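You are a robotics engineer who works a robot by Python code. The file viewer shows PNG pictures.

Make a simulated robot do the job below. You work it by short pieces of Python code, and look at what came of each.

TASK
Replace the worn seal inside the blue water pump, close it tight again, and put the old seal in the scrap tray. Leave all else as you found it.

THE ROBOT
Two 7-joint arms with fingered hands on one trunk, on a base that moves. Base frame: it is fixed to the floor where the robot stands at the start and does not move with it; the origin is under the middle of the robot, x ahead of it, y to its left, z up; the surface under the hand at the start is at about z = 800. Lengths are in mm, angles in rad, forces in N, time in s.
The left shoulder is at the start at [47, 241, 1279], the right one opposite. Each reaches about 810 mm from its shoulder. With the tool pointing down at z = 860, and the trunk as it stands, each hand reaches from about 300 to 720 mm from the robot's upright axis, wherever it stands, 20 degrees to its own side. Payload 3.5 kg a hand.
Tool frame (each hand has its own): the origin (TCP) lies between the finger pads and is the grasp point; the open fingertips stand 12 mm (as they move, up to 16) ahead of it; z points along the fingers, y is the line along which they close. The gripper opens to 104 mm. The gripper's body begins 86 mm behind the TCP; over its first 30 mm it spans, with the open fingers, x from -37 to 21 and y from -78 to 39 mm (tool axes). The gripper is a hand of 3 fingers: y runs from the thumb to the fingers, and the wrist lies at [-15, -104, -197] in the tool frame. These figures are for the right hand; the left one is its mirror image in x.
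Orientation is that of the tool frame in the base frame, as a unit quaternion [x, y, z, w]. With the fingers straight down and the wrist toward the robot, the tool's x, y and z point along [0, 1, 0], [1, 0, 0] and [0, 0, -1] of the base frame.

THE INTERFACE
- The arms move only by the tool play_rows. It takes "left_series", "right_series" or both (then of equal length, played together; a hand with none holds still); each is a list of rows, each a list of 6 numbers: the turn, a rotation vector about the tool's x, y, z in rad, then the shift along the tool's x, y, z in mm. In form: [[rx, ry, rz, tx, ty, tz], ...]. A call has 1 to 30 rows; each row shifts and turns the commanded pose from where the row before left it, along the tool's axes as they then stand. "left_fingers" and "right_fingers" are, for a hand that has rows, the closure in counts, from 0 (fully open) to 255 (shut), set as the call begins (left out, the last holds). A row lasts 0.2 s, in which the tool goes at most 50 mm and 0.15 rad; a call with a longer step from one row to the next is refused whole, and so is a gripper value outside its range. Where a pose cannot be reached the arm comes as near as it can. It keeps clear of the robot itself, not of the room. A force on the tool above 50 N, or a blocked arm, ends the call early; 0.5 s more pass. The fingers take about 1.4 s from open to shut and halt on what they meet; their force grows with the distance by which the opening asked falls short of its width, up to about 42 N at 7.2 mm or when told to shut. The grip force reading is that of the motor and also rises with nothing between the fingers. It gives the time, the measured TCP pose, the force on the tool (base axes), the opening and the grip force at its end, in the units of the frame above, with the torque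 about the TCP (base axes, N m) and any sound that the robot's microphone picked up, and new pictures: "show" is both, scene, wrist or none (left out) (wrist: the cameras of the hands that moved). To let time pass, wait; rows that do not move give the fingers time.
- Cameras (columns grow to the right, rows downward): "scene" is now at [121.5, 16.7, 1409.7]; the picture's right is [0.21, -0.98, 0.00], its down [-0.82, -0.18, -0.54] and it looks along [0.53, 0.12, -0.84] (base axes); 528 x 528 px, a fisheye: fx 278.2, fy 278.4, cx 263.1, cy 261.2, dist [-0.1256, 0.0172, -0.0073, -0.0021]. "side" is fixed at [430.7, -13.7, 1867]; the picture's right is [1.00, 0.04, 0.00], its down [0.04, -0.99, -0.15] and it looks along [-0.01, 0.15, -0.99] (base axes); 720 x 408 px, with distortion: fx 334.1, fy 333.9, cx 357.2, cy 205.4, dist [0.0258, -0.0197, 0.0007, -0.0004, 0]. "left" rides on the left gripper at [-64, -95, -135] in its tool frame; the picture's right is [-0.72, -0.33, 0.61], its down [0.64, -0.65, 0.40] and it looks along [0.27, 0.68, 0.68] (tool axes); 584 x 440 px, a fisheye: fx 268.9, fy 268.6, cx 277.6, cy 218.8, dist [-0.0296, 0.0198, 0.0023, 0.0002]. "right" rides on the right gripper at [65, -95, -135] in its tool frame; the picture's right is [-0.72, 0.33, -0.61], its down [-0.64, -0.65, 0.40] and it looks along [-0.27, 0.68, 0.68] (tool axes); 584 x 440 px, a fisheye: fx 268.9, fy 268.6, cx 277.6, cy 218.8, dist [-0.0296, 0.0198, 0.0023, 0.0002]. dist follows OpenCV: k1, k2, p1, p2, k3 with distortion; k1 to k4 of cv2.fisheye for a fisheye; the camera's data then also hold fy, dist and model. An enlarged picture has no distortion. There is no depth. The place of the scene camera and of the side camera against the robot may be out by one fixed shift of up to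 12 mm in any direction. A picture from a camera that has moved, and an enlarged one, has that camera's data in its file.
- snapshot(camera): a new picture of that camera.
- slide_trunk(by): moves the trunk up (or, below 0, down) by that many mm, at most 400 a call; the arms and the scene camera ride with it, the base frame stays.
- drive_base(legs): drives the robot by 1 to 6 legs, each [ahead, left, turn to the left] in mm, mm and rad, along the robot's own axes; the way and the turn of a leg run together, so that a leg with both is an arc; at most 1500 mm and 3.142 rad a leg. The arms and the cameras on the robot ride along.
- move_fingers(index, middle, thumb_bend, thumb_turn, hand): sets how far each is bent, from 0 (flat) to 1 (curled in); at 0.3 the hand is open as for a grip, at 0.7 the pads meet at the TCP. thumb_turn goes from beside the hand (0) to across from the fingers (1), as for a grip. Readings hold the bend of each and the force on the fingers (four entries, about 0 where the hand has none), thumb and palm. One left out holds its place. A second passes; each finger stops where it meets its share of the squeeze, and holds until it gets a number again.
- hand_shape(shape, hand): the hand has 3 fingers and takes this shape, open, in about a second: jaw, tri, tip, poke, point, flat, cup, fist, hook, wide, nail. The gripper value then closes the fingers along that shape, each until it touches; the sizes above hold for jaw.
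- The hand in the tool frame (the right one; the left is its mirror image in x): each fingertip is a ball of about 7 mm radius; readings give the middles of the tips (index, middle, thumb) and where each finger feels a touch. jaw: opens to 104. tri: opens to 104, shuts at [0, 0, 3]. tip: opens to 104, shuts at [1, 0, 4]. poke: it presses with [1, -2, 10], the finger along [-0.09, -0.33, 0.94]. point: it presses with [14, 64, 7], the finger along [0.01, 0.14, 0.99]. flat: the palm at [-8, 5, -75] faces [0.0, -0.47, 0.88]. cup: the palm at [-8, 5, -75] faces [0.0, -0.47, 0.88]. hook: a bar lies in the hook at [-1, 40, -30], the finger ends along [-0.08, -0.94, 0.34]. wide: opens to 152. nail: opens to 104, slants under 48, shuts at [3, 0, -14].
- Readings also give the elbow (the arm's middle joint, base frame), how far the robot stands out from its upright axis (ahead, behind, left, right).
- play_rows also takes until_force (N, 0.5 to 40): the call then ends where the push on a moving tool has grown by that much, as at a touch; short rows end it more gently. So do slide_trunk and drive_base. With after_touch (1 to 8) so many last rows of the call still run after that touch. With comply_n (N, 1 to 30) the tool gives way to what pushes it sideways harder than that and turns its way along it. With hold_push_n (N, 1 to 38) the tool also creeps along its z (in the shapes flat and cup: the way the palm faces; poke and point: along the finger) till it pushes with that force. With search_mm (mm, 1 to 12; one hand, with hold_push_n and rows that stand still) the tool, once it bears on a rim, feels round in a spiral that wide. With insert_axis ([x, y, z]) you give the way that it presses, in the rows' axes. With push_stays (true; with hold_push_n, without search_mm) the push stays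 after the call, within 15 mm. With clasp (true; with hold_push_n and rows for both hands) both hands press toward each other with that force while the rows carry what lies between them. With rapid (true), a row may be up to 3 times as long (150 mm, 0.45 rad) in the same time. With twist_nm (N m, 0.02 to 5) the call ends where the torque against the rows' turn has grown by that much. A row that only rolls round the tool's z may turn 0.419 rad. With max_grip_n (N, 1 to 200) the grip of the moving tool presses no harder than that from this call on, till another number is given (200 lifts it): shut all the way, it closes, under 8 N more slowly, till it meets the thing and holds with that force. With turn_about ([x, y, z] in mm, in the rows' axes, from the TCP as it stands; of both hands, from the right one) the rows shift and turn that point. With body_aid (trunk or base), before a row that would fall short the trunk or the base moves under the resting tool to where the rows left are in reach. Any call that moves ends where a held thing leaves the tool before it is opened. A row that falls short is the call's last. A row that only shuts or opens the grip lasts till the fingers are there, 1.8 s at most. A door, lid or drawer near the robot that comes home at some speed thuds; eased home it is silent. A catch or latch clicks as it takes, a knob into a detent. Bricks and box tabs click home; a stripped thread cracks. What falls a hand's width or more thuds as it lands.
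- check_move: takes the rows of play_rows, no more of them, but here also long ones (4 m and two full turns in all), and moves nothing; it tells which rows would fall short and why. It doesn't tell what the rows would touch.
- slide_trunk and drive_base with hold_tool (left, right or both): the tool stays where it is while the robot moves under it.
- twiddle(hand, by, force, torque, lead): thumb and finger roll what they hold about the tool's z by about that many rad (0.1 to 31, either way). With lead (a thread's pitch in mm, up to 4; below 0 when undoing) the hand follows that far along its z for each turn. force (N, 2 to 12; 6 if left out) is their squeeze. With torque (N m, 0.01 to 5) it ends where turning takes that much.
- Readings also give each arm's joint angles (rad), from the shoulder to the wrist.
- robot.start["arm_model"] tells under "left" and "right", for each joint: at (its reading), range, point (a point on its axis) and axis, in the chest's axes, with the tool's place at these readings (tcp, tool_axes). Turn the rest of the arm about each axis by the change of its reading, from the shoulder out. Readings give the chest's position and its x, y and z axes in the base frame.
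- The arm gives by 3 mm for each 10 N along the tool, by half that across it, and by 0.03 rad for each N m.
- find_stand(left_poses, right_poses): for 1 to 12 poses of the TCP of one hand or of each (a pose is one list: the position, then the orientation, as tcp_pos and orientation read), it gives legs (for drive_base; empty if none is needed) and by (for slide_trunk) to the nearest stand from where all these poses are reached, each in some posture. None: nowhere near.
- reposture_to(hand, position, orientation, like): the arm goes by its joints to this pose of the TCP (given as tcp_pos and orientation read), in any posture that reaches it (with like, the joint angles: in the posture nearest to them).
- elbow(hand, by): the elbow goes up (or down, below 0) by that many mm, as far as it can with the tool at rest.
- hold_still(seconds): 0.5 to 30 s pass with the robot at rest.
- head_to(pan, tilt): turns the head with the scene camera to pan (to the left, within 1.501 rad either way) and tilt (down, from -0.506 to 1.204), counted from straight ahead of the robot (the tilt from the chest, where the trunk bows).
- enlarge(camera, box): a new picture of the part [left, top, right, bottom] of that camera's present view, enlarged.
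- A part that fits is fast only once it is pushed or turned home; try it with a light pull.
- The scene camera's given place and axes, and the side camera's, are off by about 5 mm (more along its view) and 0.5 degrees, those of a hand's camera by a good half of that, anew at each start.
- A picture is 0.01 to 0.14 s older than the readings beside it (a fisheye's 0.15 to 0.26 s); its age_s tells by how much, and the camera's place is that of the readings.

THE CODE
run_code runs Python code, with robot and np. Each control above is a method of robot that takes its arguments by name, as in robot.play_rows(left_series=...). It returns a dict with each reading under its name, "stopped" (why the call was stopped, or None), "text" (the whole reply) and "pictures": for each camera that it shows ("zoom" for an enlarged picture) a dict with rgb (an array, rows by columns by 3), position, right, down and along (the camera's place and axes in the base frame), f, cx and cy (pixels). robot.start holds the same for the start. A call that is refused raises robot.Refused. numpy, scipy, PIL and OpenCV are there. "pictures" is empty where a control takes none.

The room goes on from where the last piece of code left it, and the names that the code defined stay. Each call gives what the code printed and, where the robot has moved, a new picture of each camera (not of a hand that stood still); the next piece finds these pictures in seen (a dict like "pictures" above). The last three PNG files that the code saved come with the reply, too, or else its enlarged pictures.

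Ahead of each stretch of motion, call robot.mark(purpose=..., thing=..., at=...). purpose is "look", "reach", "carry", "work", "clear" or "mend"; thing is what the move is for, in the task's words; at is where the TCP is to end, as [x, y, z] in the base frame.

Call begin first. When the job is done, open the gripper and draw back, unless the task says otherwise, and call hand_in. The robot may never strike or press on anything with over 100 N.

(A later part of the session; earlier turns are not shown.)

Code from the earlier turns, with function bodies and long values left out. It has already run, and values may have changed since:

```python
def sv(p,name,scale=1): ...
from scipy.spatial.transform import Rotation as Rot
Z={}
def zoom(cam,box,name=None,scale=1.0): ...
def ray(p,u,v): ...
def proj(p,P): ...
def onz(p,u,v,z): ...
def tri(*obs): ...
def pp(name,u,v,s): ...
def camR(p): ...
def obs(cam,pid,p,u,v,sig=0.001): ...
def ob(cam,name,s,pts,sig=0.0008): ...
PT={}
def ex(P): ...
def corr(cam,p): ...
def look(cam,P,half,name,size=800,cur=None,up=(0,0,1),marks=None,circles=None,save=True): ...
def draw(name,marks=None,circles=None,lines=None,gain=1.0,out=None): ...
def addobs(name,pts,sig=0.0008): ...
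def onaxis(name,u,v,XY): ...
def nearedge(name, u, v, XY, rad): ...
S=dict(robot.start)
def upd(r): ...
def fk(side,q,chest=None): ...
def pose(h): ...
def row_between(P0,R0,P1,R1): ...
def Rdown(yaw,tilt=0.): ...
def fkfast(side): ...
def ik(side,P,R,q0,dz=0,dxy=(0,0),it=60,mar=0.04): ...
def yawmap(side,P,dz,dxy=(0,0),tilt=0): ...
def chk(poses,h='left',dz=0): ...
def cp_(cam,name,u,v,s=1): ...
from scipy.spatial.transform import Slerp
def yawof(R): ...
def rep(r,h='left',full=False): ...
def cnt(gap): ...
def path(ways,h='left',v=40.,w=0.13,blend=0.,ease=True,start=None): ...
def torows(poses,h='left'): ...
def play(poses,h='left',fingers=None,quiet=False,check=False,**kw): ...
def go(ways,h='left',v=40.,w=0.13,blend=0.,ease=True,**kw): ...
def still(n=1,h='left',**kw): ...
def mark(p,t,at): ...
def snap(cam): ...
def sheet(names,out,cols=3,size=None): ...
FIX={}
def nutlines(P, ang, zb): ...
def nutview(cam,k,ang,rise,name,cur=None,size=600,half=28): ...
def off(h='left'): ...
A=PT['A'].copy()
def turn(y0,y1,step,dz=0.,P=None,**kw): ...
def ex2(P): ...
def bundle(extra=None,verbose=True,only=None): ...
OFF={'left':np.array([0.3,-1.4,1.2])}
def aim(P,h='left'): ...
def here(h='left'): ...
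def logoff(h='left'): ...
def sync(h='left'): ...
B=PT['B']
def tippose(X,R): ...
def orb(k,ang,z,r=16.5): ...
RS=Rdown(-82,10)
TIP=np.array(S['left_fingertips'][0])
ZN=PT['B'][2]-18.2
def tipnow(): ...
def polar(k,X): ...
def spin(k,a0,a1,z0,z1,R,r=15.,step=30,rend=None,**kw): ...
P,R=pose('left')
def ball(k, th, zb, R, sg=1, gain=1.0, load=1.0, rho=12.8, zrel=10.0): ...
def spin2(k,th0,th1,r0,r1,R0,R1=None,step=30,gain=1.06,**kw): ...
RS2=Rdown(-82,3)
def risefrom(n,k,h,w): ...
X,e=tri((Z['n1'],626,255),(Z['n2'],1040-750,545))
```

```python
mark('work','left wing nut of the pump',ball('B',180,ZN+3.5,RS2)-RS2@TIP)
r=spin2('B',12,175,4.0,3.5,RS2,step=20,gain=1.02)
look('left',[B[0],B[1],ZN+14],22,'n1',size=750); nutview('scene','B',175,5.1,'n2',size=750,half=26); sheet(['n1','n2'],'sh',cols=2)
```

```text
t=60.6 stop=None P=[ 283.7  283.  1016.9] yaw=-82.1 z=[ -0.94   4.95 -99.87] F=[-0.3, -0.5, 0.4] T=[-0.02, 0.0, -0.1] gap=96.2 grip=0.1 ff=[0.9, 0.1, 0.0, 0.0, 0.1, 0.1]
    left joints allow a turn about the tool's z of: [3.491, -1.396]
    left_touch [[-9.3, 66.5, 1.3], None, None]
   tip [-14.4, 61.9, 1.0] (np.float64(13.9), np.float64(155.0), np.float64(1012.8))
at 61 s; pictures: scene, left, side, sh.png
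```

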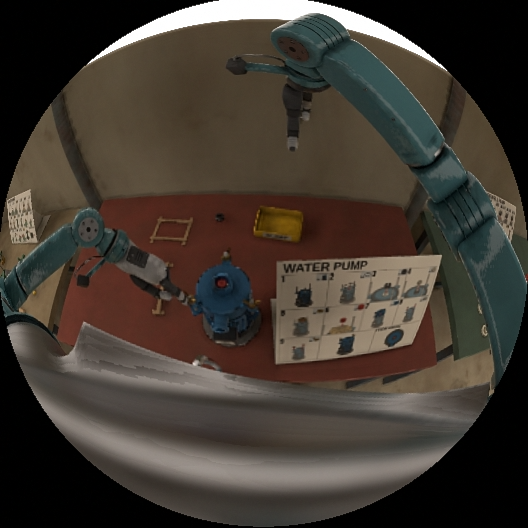

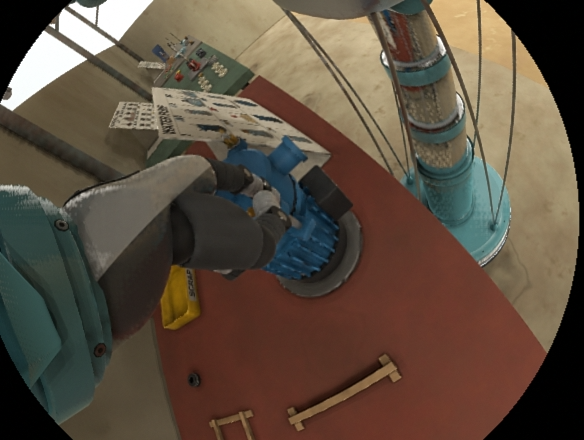

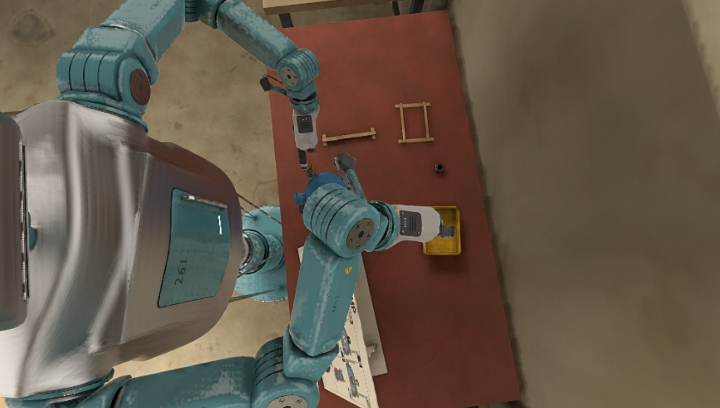

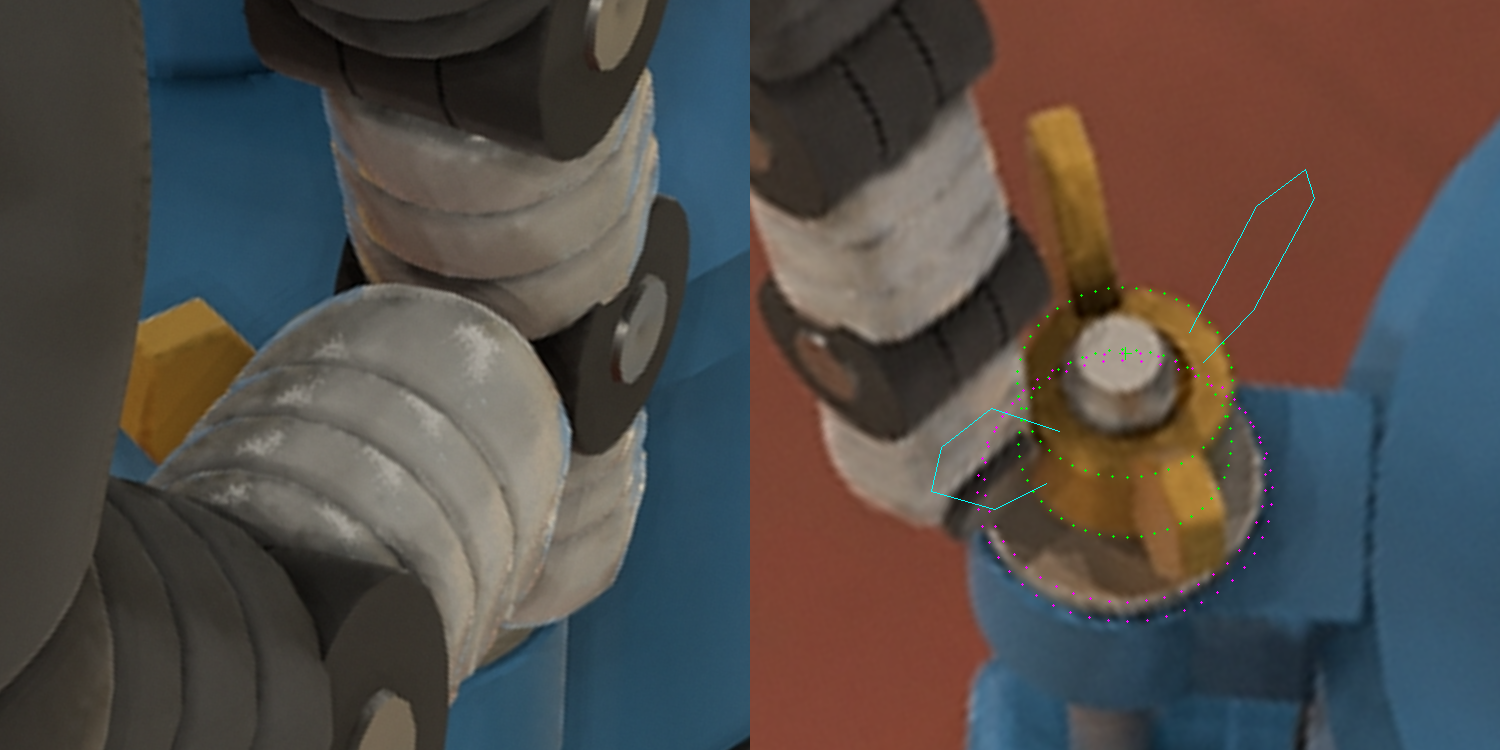

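```python
RSA=Rdown(-75,3)
th=148-28
X0=ball('A',th,ZN+1.3,RSA,load=0)
mark('reach','far wing nut of the pump',X0-RSA@TIP)
Xn=orb('B',155,ZN+13.5,16)
r=go([tippose(Xn+[-1,0.5,14],RS2),tippose(Xn+[8,5,30],RS2),tippose(X0+[-8,3,30],RSA),tippose(X0+[0,0,18],RSA)],blend=8,check=True); logoff(); print(polar('A',tipnow()))
r=go([tippose(X0,RSA)],v=6,until_force=5); print(polar('A',tipnow()))
mark('work','far wing nut of the pump',ball('A',th+780,ZN+2.8,RSA)-RSA@TIP)
r=spin2('A',th,th+780,1.3,2.8,RSA,step=26,gain=1.05)
look('left',[A[0],A[1],ZN+12],22,'n1',size=750); nutview('scene','A',th+780,2.8,'n2',size=750,half=26); sheet(['n1','n2'],'sh',cols=2)
```

```text
t=62.6 stop=None P=[ 408.4  247.4 1032. ] yaw=-75.1 z=[ -1.44   4.85 -99.87] F=[-0.2, 1.3, -0.2] T=[-0.03, 0.01, -0.04] gap=96.2 grip=0.0 ff=[0.0, 0.0, 0.0, 0.1, 0.0, 0.1]
    left joints allow a turn about the tool's z of: [2.618, -2.618]
   read-cmd [ 0.1  -2.85  0.98] fk-cmd [-0.38 -1.61  2.19] rot [-2.04  0.93 -0.89] chest [9.0, 0.1, 1391.8]
(np.float64(15.1), np.float64(82.6), np.float64(1030.0))
t=64.2 stop=None P=[ 410.   250.9 1013.6] yaw=-75.1 z=[ -1.25   4.88 -99.87] F=[0.4, 0.1, -0.1] T=[0.01, 0.01, -0.03] gap=96.2 grip=0.1 ff=[0.0, 0.1, 0.0, 0.0, 0.0, 0.0]
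    left joints allow a turn about the tool's z of: [2.618, -2.618]
(np.float64(18.8), np.float64(79.1), np.float64(1011.6))
t=70.7 stop=None P=[ 400.1  239.2 1019.6] yaw=-74.1 z=[ -0.3    3.59 -99.93] F=[6.4, 3.1, 5.5] T=[-0.29, -0.11, 0.5] gap=96.2 grip=0.1 ff=[13.9, 0.0, 0.0, 0.0, 0.0, 0.0]
    left joints allow a turn about the tool's z of: [2.793, -2.618]
    left_touch [[-13.1, 64.0, 4.5], None, None]
   tip [-7.8, 60.3, 0.4] (np.float64(10.2), np.float64(93.7), np.float64(1017.0))
at 71 s; pictures: scene, left, side, sh.png
```

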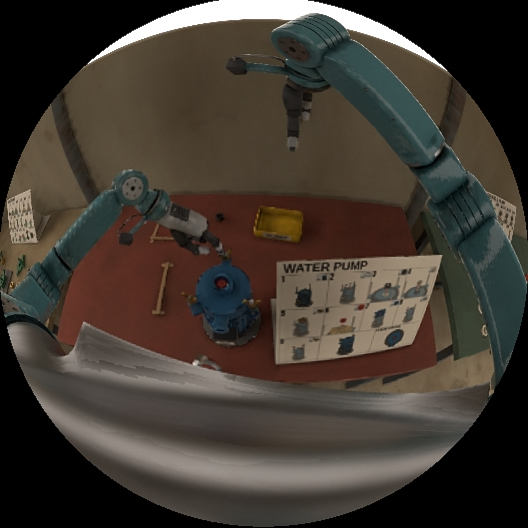

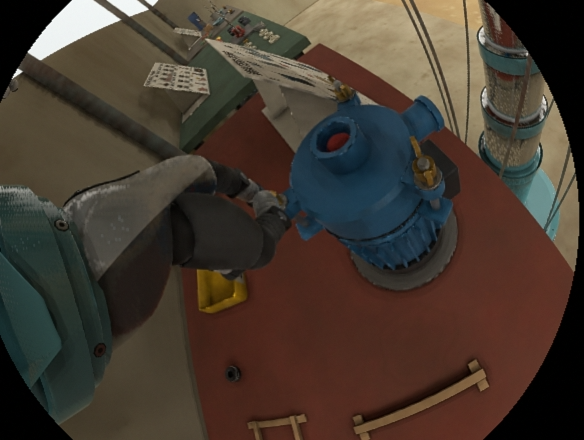

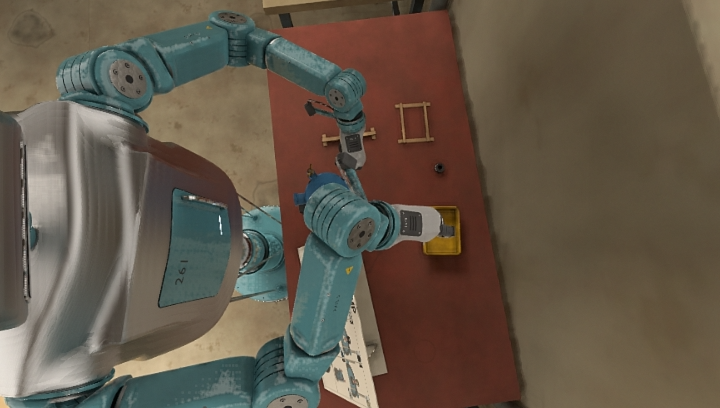

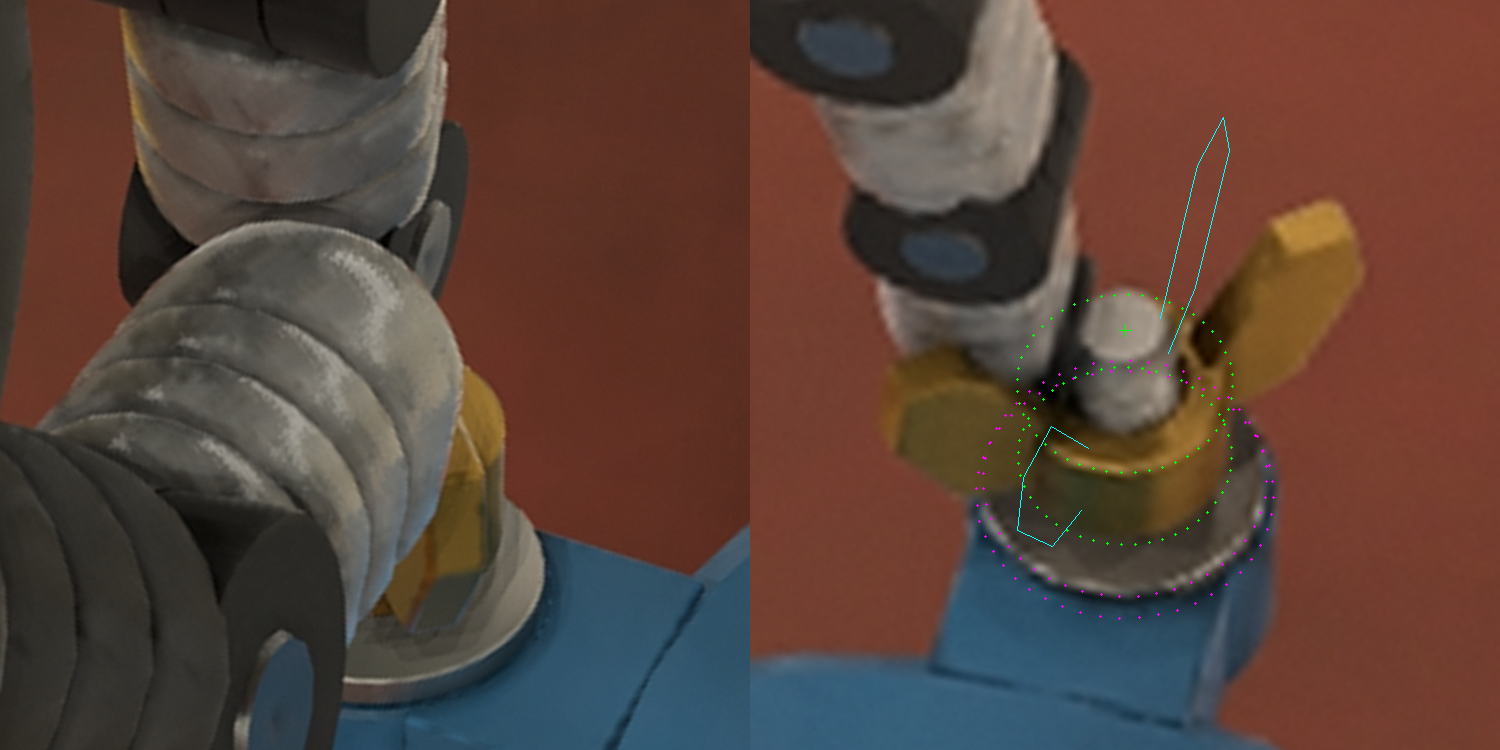

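```python
OFF['left']=np.array([0.0,-1.5,1.8])
mark('mend','far wing nut of the pump',orb('A',100,ZN+10,17)-RSA@TIP)
r=play([tippose(orb('A',118,ZN+15,15),RSA),tippose(orb('A',98,ZN+16,19),RSA),tippose(orb('A',95,ZN+13,19.5),RSA),tippose(orb('A',98,ZN+10,17.5),RSA)]); print(S['left_fingertips'][0],polar('A',tipnow()))
def ball(k,th,zb,R,sg=1,gain=1.0,load=1.0,rho=13.3,zrel=7.5):
    e=np.array([np.cos(np.radians(th)),np.sin(np.radians(th)),0]); t=sg*np.array([-e[1],e[0],0])
    xh=R[:,0]*[1,1,0]; yh=R[:,1]*[1,1,0]; xh/=np.linalg.norm(xh); yh/=np.linalg.norm(yh)
    d=rho*e-9.2*t+load*(1.8*(t@xh)*xh+4.0*(t@yh)*yh)
    d=d-1.2*max(0,-(d@yh)/np.linalg.norm(d))**2*yh   # a little wider where the nail faces the hub
    return np.array([PT[k][0],PT[k][1],max(zb+zrel,ZN+9.5)])+gain*d
look('left',[A[0],A[1],ZN+12],22,'n1',size=750); nutview('scene','A',147,2.7,'n2',size=750,half=26); sheet(['n1','n2'],'sh',cols=2)
```

```text
t=72.0 stop=None P=[ 408.4  250.1 1017.8] yaw=-74.1 z=[ -0.78   2.72 -99.96] F=[3.8, -1.3, 6.7] T=[-0.57, 0.03, 0.37] gap=0.0 grip=0.0 ff=[9.3, 0.0, 0.0, 0.0, 0.0, 0.1]
    left joints allow a turn about the tool's z of: [2.618, -2.618]
    left_touch [[-23.7, 71.0, 2.5], None, None]
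[-18.4, 66.0, -1.9] (np.float64(12.6), np.float64(94.4), np.float64(1017.8))
at 72 s; pictures: scene, left, side, sh.png
```

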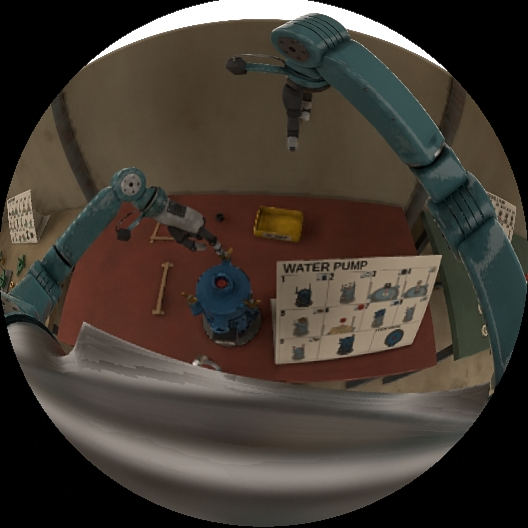

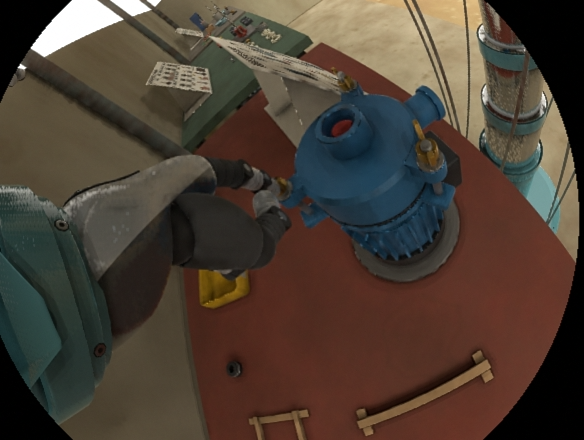

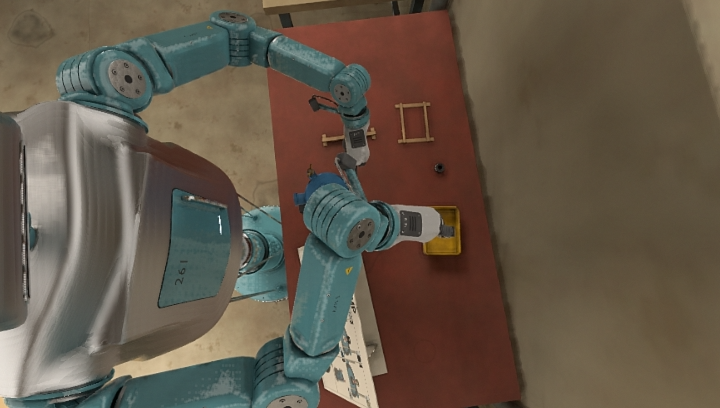

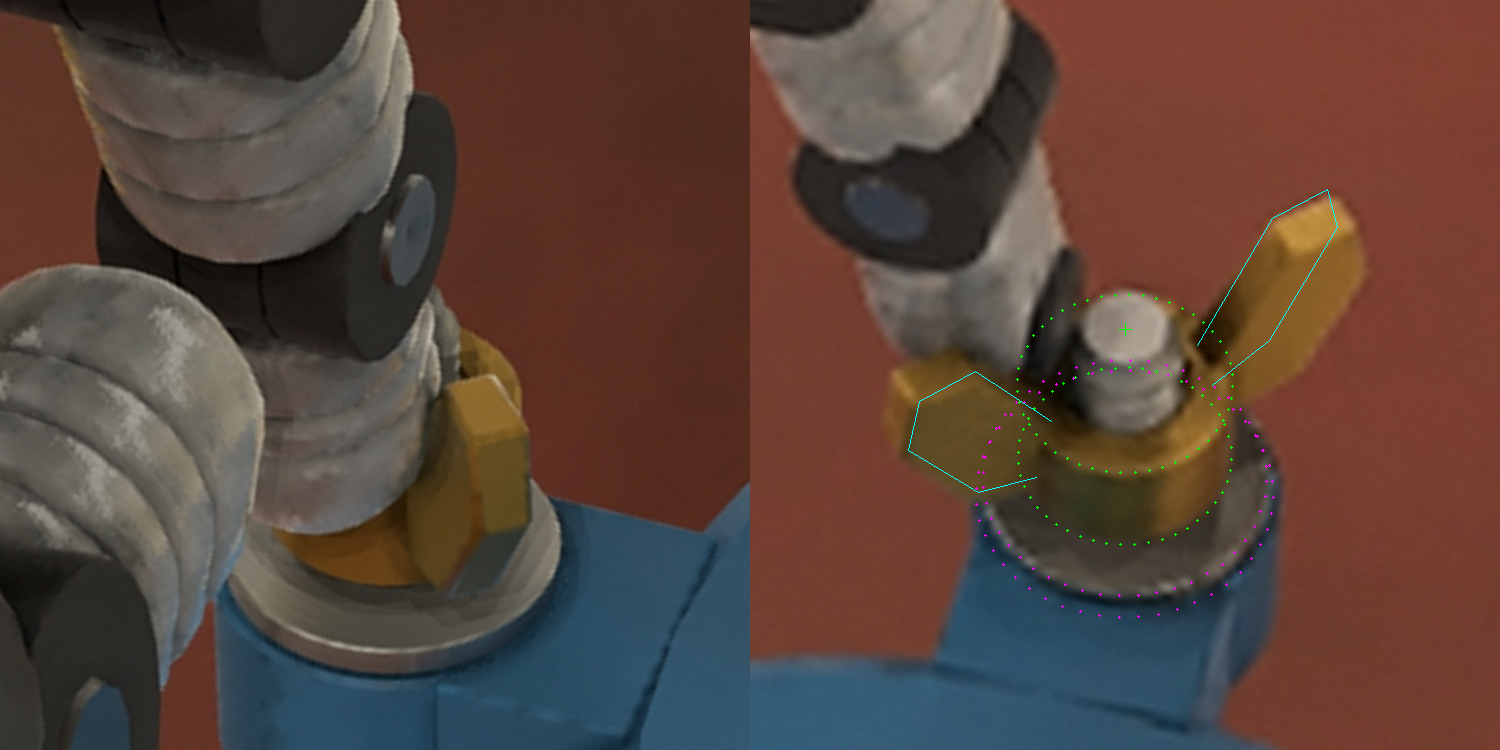

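```python
r=play([tippose(orb('A',96,ZN+18,14),RSA),tippose(orb('A',92,ZN+23,15),RSA),tippose(orb('A',88,ZN+23,20),RSA)]); print(S['left_fingertips'][0],polar('A',tipnow()))
if S['left_finger forces'][0]<1:
    r=play([tippose(orb('A',88,ZN+16,20),RSA),tippose(orb('A',92,ZN+11.5,19),RSA),tippose(orb('A',98,ZN+10.2,17.5),RSA)],until_force=4); print(S['left_fingertips'][0],polar('A',tipnow()))
look('left',[A[0],A[1],ZN+12],22,'n1',size=750); nutview('scene','A',147,2.7,'n2',size=750,half=26); sheet(['n1','n2'],'sh',cols=2)
```

```text
t=73.1 stop=None P=[ 408.6  253.7 1026.3] yaw=-75.1 z=[ -1.22   4.68 -99.88] F=[-1.2, -0.8, -0.2] T=[0.03, -0.08, -0.04] gap=96.0 grip=0.1 ff=[0.1, 0.0, 0.1, 0.0, 0.0, 0.0]
    left joints allow a turn about the tool's z of: [2.618, -2.618]
[-13.3, 60.7, -0.3] (np.float64(22.8), np.float64(85.8), np.float64(1023.7))
t=74.1 stop=None P=[ 405.4  251.2 1012.2] yaw=-75.1 z=[ -1.25   4.88 -99.87] F=[0.4, 0.0, 0.7] T=[0.0, 0.01, 0.02] gap=96.0 grip=0.1 ff=[0.0, 0.1, 0.0, 0.1, 0.1, 0.1]
    left joints allow a turn about the tool's z of: [2.618, -2.618]
[-13.9, 63.0, -0.1] (np.float64(17.9), np.float64(94.9), np.float64(1009.1))
at 74 s; pictures: scene, left, side, sh.png
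```

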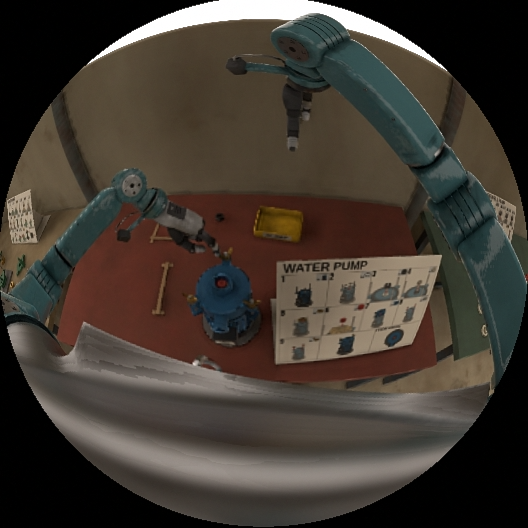

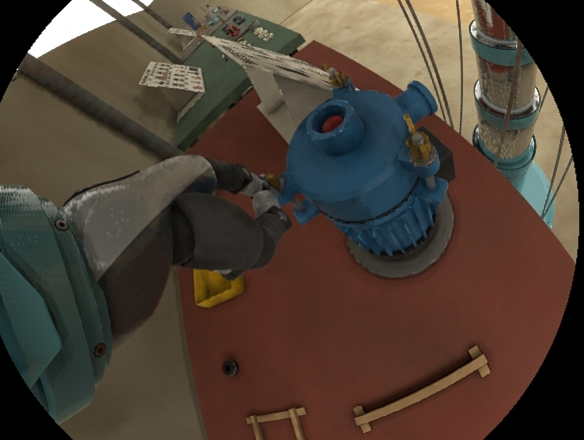

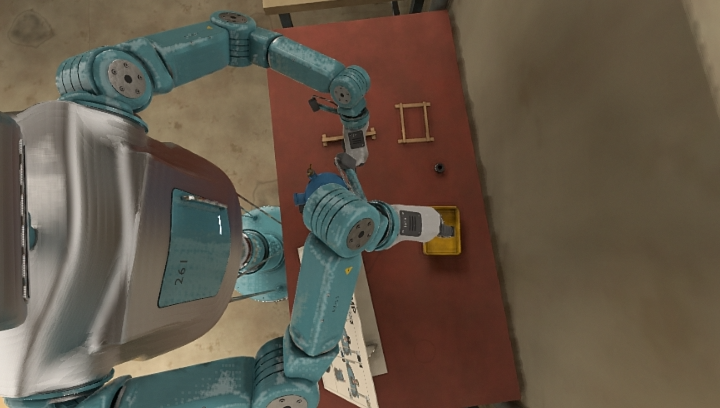

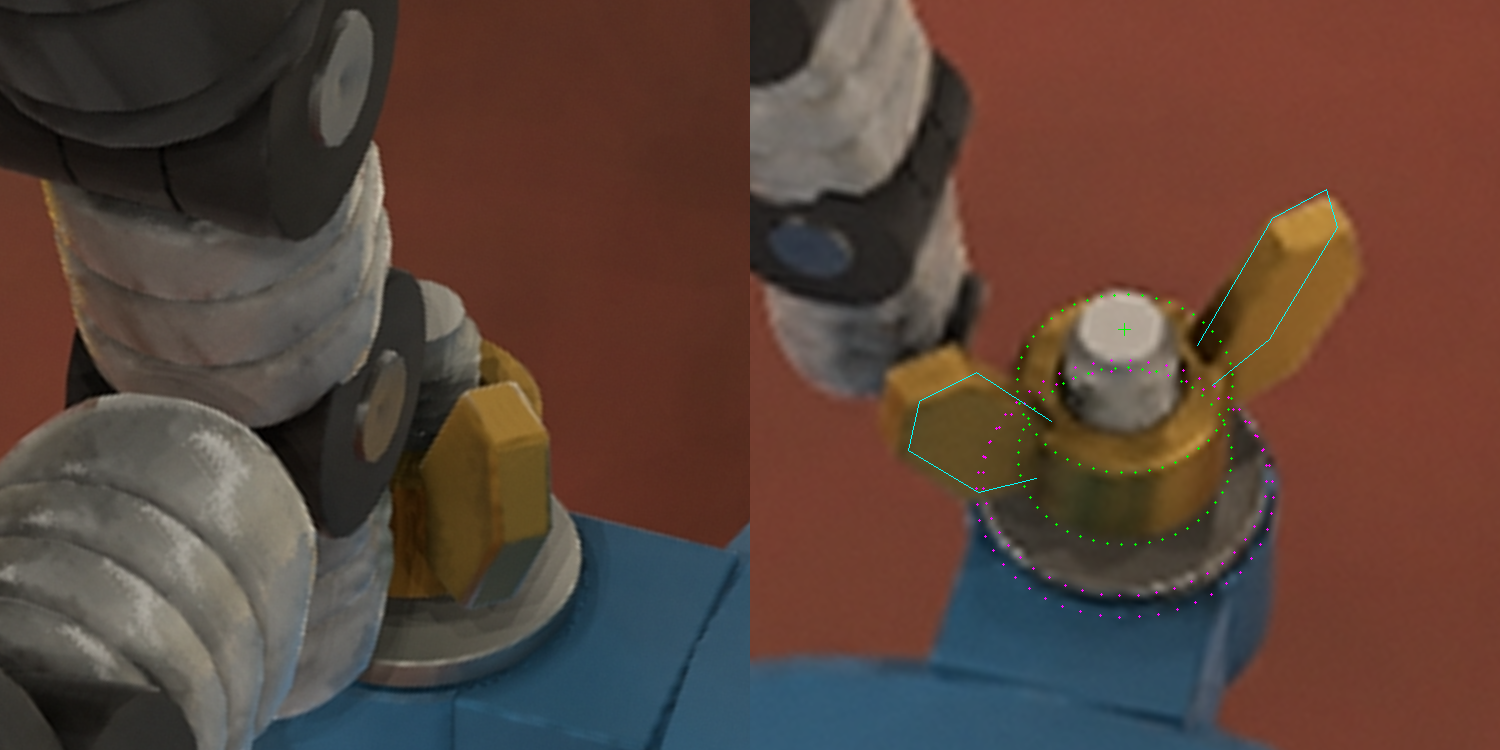

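```python
mark('work','far wing nut of the pump',ball('A',890,ZN+5,RSA)-RSA@TIP)
r=spin2('A',125,125+765,2.3,4.9,RSA,step=25.5,gain=1.05)
look('left',[A[0],A[1],ZN+12],22,'n1',size=750); nutview('scene','A',170,5,'n2',size=750,half=26); sheet(['n1','n2'],'sh',cols=2)
```

```text
t=80.5 stop=None P=[ 396.1  242.3 1015. ] yaw=-75.1 z=[ -1.25   4.88 -99.87] F=[-0.8, -0.3, -0.4] T=[0.01, 0.01, 0.03] gap=96.0 grip=0.0 ff=[0.1, 0.0, 0.0, 0.1, 0.0, 0.1]
    left joints allow a turn about the tool's z of: [2.793, -2.618]
   tip [-13.4, 61.8, -0.1] (np.float64(14.8), np.float64(136.2), np.float64(1012.0))
at 81 s; pictures: scene, left, side, sh.png
```

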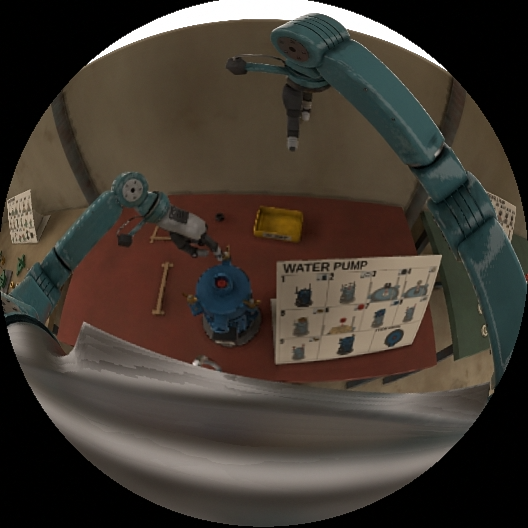

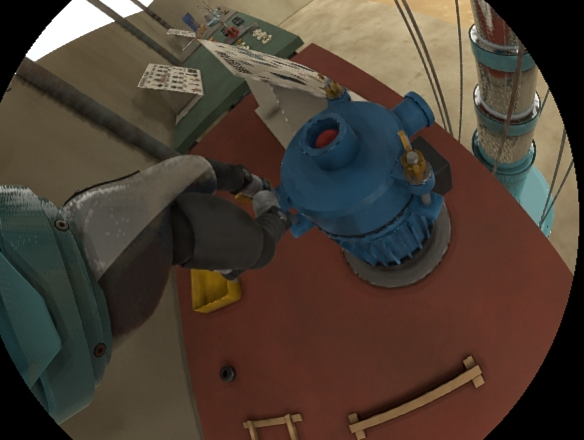

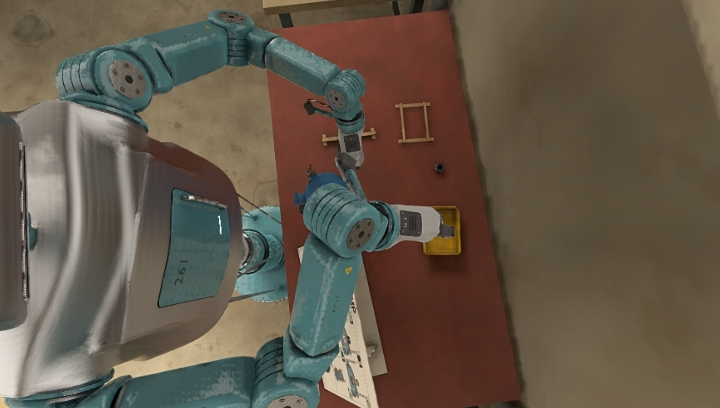

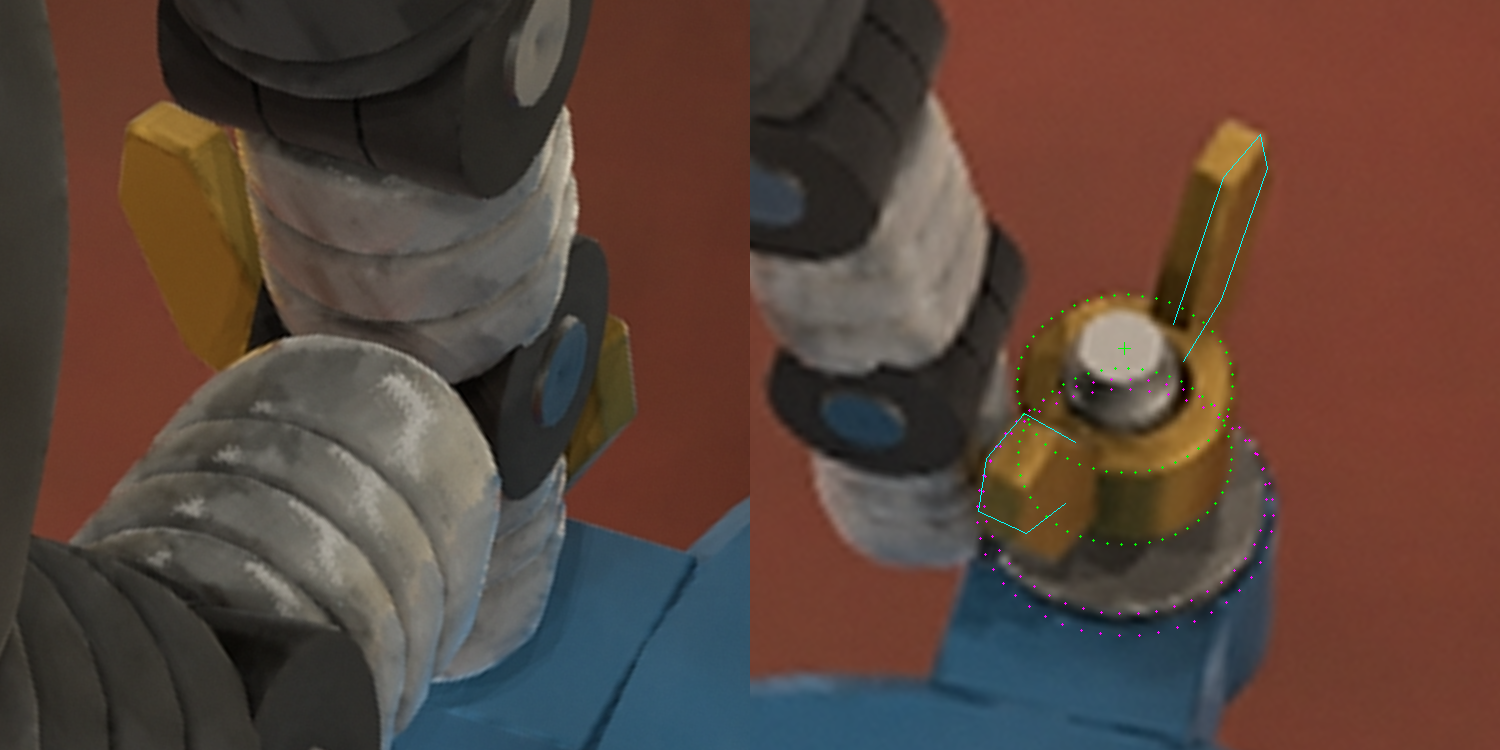

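```python
RSC=Rdown(-62,4); C=PT['C']
th=99-30
X0=ball('C',th,ZN,RSC,load=0); print(polar('C',X0))
mark('reach','right wing nut of the pump',X0-RSC@TIP)
Xn=ball('A',170,ZN+4.9,RSA)
r=go([tippose(Xn+[-1.5,1.5,14],RSA),tippose(Xn+[-3,0,32],RSA),tippose(X0+[5,5,35],RSC),tippose(X0+[0,0,20],RSC)],blend=8,check=True); logoff(); print(polar('C',tipnow()))
r=go([tippose(X0,RSC)],v=6,until_force=5); print(polar('C',tipnow()))
mark('work','right wing nut of the pump',ball('C',th+770,ZN+2.6,RSC)-RSC@TIP)
r=spin2('C',th,th+770,0,2.6,RSC,step=25.7,gain=1.05)
look('left',[C[0],C[1],ZN+12],22,'n1',size=750); nutview('scene','C',th+770,2.6,'n2',size=750,half=26); sheet(['n1','n2'],'sh',cols=2)
```

```text
(np.float64(16.2), np.float64(34.4), np.float64(1008.7))
t=82.2 stop=None P=[ 307.3  160.  1033. ] yaw=-62.0 z=[ -3.68   5.67 -99.77] F=[0.2, -0.7, 0.4] T=[0.01, -0.01, 0.0] gap=0.0 grip=0.1 ff=[0.0, 0.0, 0.0, 0.0, 0.1, 0.0]
    left joints allow a turn about the tool's z of: [3.665, -1.745]
   read-cmd [-0.36 -0.67  1.28] fk-cmd [ 0.21 -2.05  1.33] rot [-4.86  4.04  0.5 ] chest [10.6, 0.0, 1390.5]
(np.float64(17.8), np.float64(36.8), np.float64(1029.3))
t=83.8 stop=None P=[ 307.1  159.4 1012.6] yaw=-61.7 z=[ -3.69   5.67 -99.77] F=[-0.3, 0.1, -0.5] T=[0.01, 0.02, -0.03] gap=0.0 grip=0.0 ff=[0.1, 0.0, 0.1, 0.1, 0.1, 0.0]
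    left joints allow a turn about the tool's z of: [3.665, -1.92]
(np.float64(17.5), np.float64(35.3), np.float64(1008.9))
t=90.3 stop=None P=[ 296.7  167.7 1013.3] yaw=-61.9 z=[ -3.64   5.48 -99.78] F=[1.7, -0.2, -0.2] T=[-0.03, -0.01, 0.1] gap=95.9 grip=0.1 ff=[2.1, 0.0, 0.0, 0.0, 0.0, 0.0]
    left joints allow a turn about the tool's z of: [4.014, -1.92]
    left_touch [[-18.2, 61.6, -6.8], None, None]
   tip [-12.0, 62.9, -0.1] (np.float64(19.0), np.float64(76.7), np.float64(1009.4))
at 91 s; pictures: scene, left, side, sh.png
```

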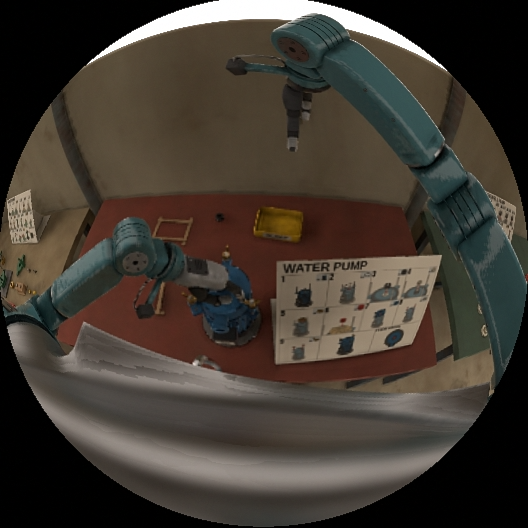

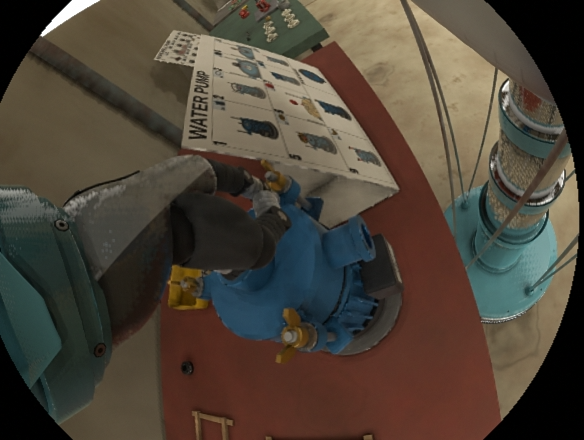

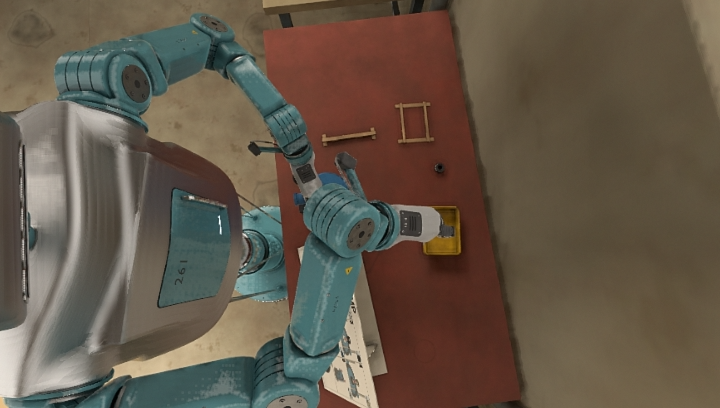

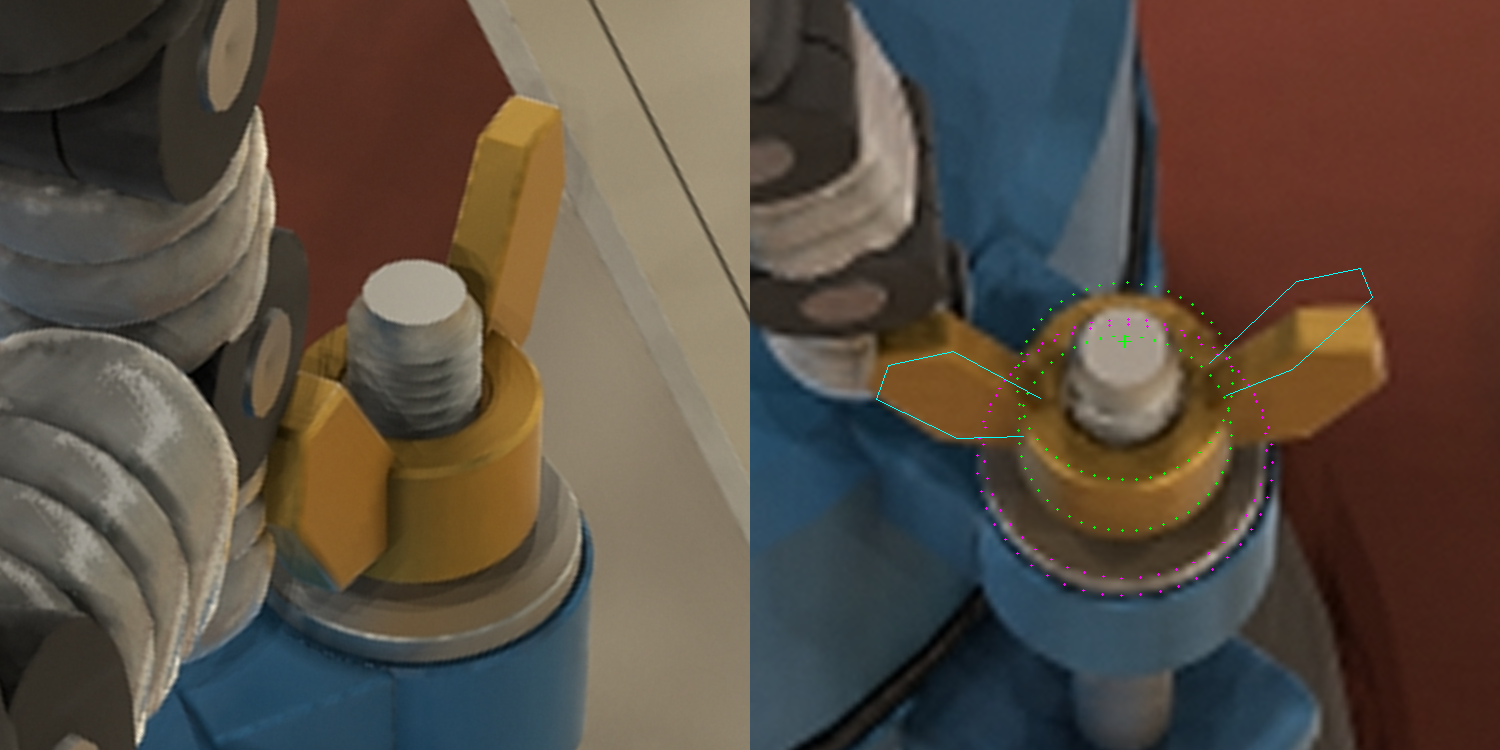

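```python
print(risefrom('n1','C',(418,474),(420,638)), onaxis('n1',414,292,C), nearedge('n1',418,474,C,7.4), nearedge('n1',418,583,C,7.5),nearedge('n1',420,638,C,9.9))
addobs('n1',{'C':(414,292)}); addobs('n2',{'C':(1122-750,347)})
c=snap('left'); look('left',PT['B'],20,'leftB',size=600,cur=c,marks=[PT['B']]); look('left',PT['A'],20,'leftA',size=600,cur=c,marks=[PT['A']]); sheet(['leftB','leftA'],'sh',cols=2)
```

```text
1.67 (np.float64(1017.38), 2.28) 1009.93 1001.43 999.26
at 91 s; pictures: sh.png
```

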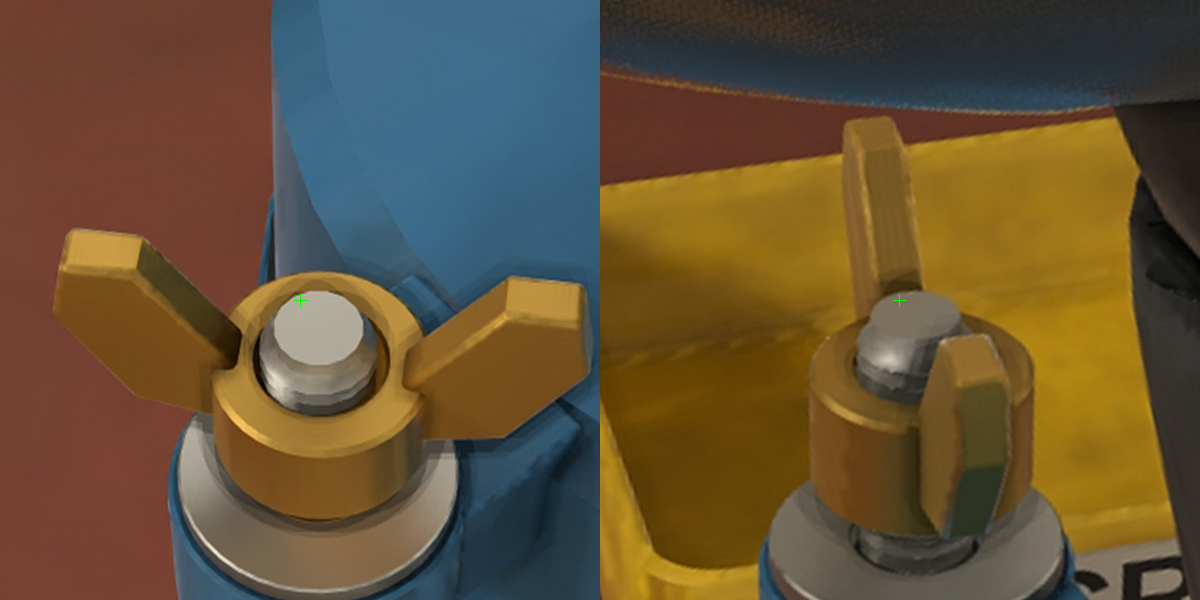

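```python
addobs('leftB',{'B':(318,328)},0.0015); addobs('leftA',{'A':(316,316)},0.001)
def ex2(P):
    r=ex(P)+[(P['A'][2]-1017.6)/0.7]
    for k,v in FIX.items(): r+=list((P[k]-v)/0.9)
    return r
_=bundle(ex2); A,B,C=PT['A'],PT['B'],PT['C']; PC=(A+B+C)/3; print(PC,[round(np.linalg.norm(PT[a]-PT[b]),1) for a,b in['AB','BC','CA']])
_ball=ball
def ball(k,th,zb,R,sg=1,gain=1.0,load=1.0,rho=12.6,zrel=7.5): return _ball(k,th,zb,R,sg,gain,load,rho,zrel)
mark('work','right wing nut of the pump',ball('C',1075,ZN+5,RSC)-RSC@TIP)
r=spin2('C',120,1075,1.9,5.0,RSC,step=25.5,gain=1.04)
look('left',[C[0],C[1],ZN+12],22,'n1',size=750); nutview('scene','C',175,5,'n2',size=750,half=26); sheet(['n1','n2'],'sh',cols=2)
```

```text
A [ 409.71  168.74 1017.42] [0.49 0.48 0.59]
B [ 289.96  213.79 1017.38] [0.51 0.46 0.6 ]
C [ 310.94   87.46 1017.45] [0.57 0.59 0.6 ]
bf [470.05 406.7  807.87] [0.9  0.9  1.49]
bn [293.3  373.46 807.87] [0.72 0.74 1.48]
fLf [651.1  516.3  804.91] [1.69 1.48 1.85]
fLn [532.41 503.5  804.85] [1.31 1.31 1.86]
fRf [664.86 392.97 804.92] [1.61 1.18 1.86]
fRn [545.82 379.94 804.97] [1.18 0.98 1.84]
seal [680.83 292.47 817.14] [1.67 1.06 1.94]
scene [-5.73 12.17  4.23] [-7.81  4.87 -2.57]
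side [ 3.17  2.16 -2.3 ] [-8.98 -7.4  -4.84]
left [ 4.28 -1.47 -4.99] [ 0.06  2.6  -6.28]
right [-0.3  3.7 -9.6] [5.99 0.91 0.53]
rms 0.7 [('scene', 'bf', 1.5), ('scene', 'fLn', 1.3), ('side', 'bn', 1.3), ('right', 'A', 1.3), ('side', 'B', 1.2)]
[ 336.87  156.66 1017.42] [np.float64(127.9), np.float64(128.1), np.float64(127.9)]
t=99.3 stop=None P=[ 308.   143.9 1017.2] yaw=-62.0 z=[ -3.53   5.91 -99.76] F=[0.2, -0.4, 0.4] T=[0.02, -0.04, 0.01] gap=95.9 grip=0.1 ff=[0.4, 0.0, 0.0, 0.0, 0.0, 0.0]
    left joints allow a turn about the tool's z of: [3.665, -1.92]
    left_touch [[-16.7, 57.6, -0.1], None, None]
   tip [-14.1, 62.7, 0.7] (np.float64(15.0), np.float64(339.0), np.float64(1012.2))
at 99 s; pictures: scene, left, side, sh.png
```

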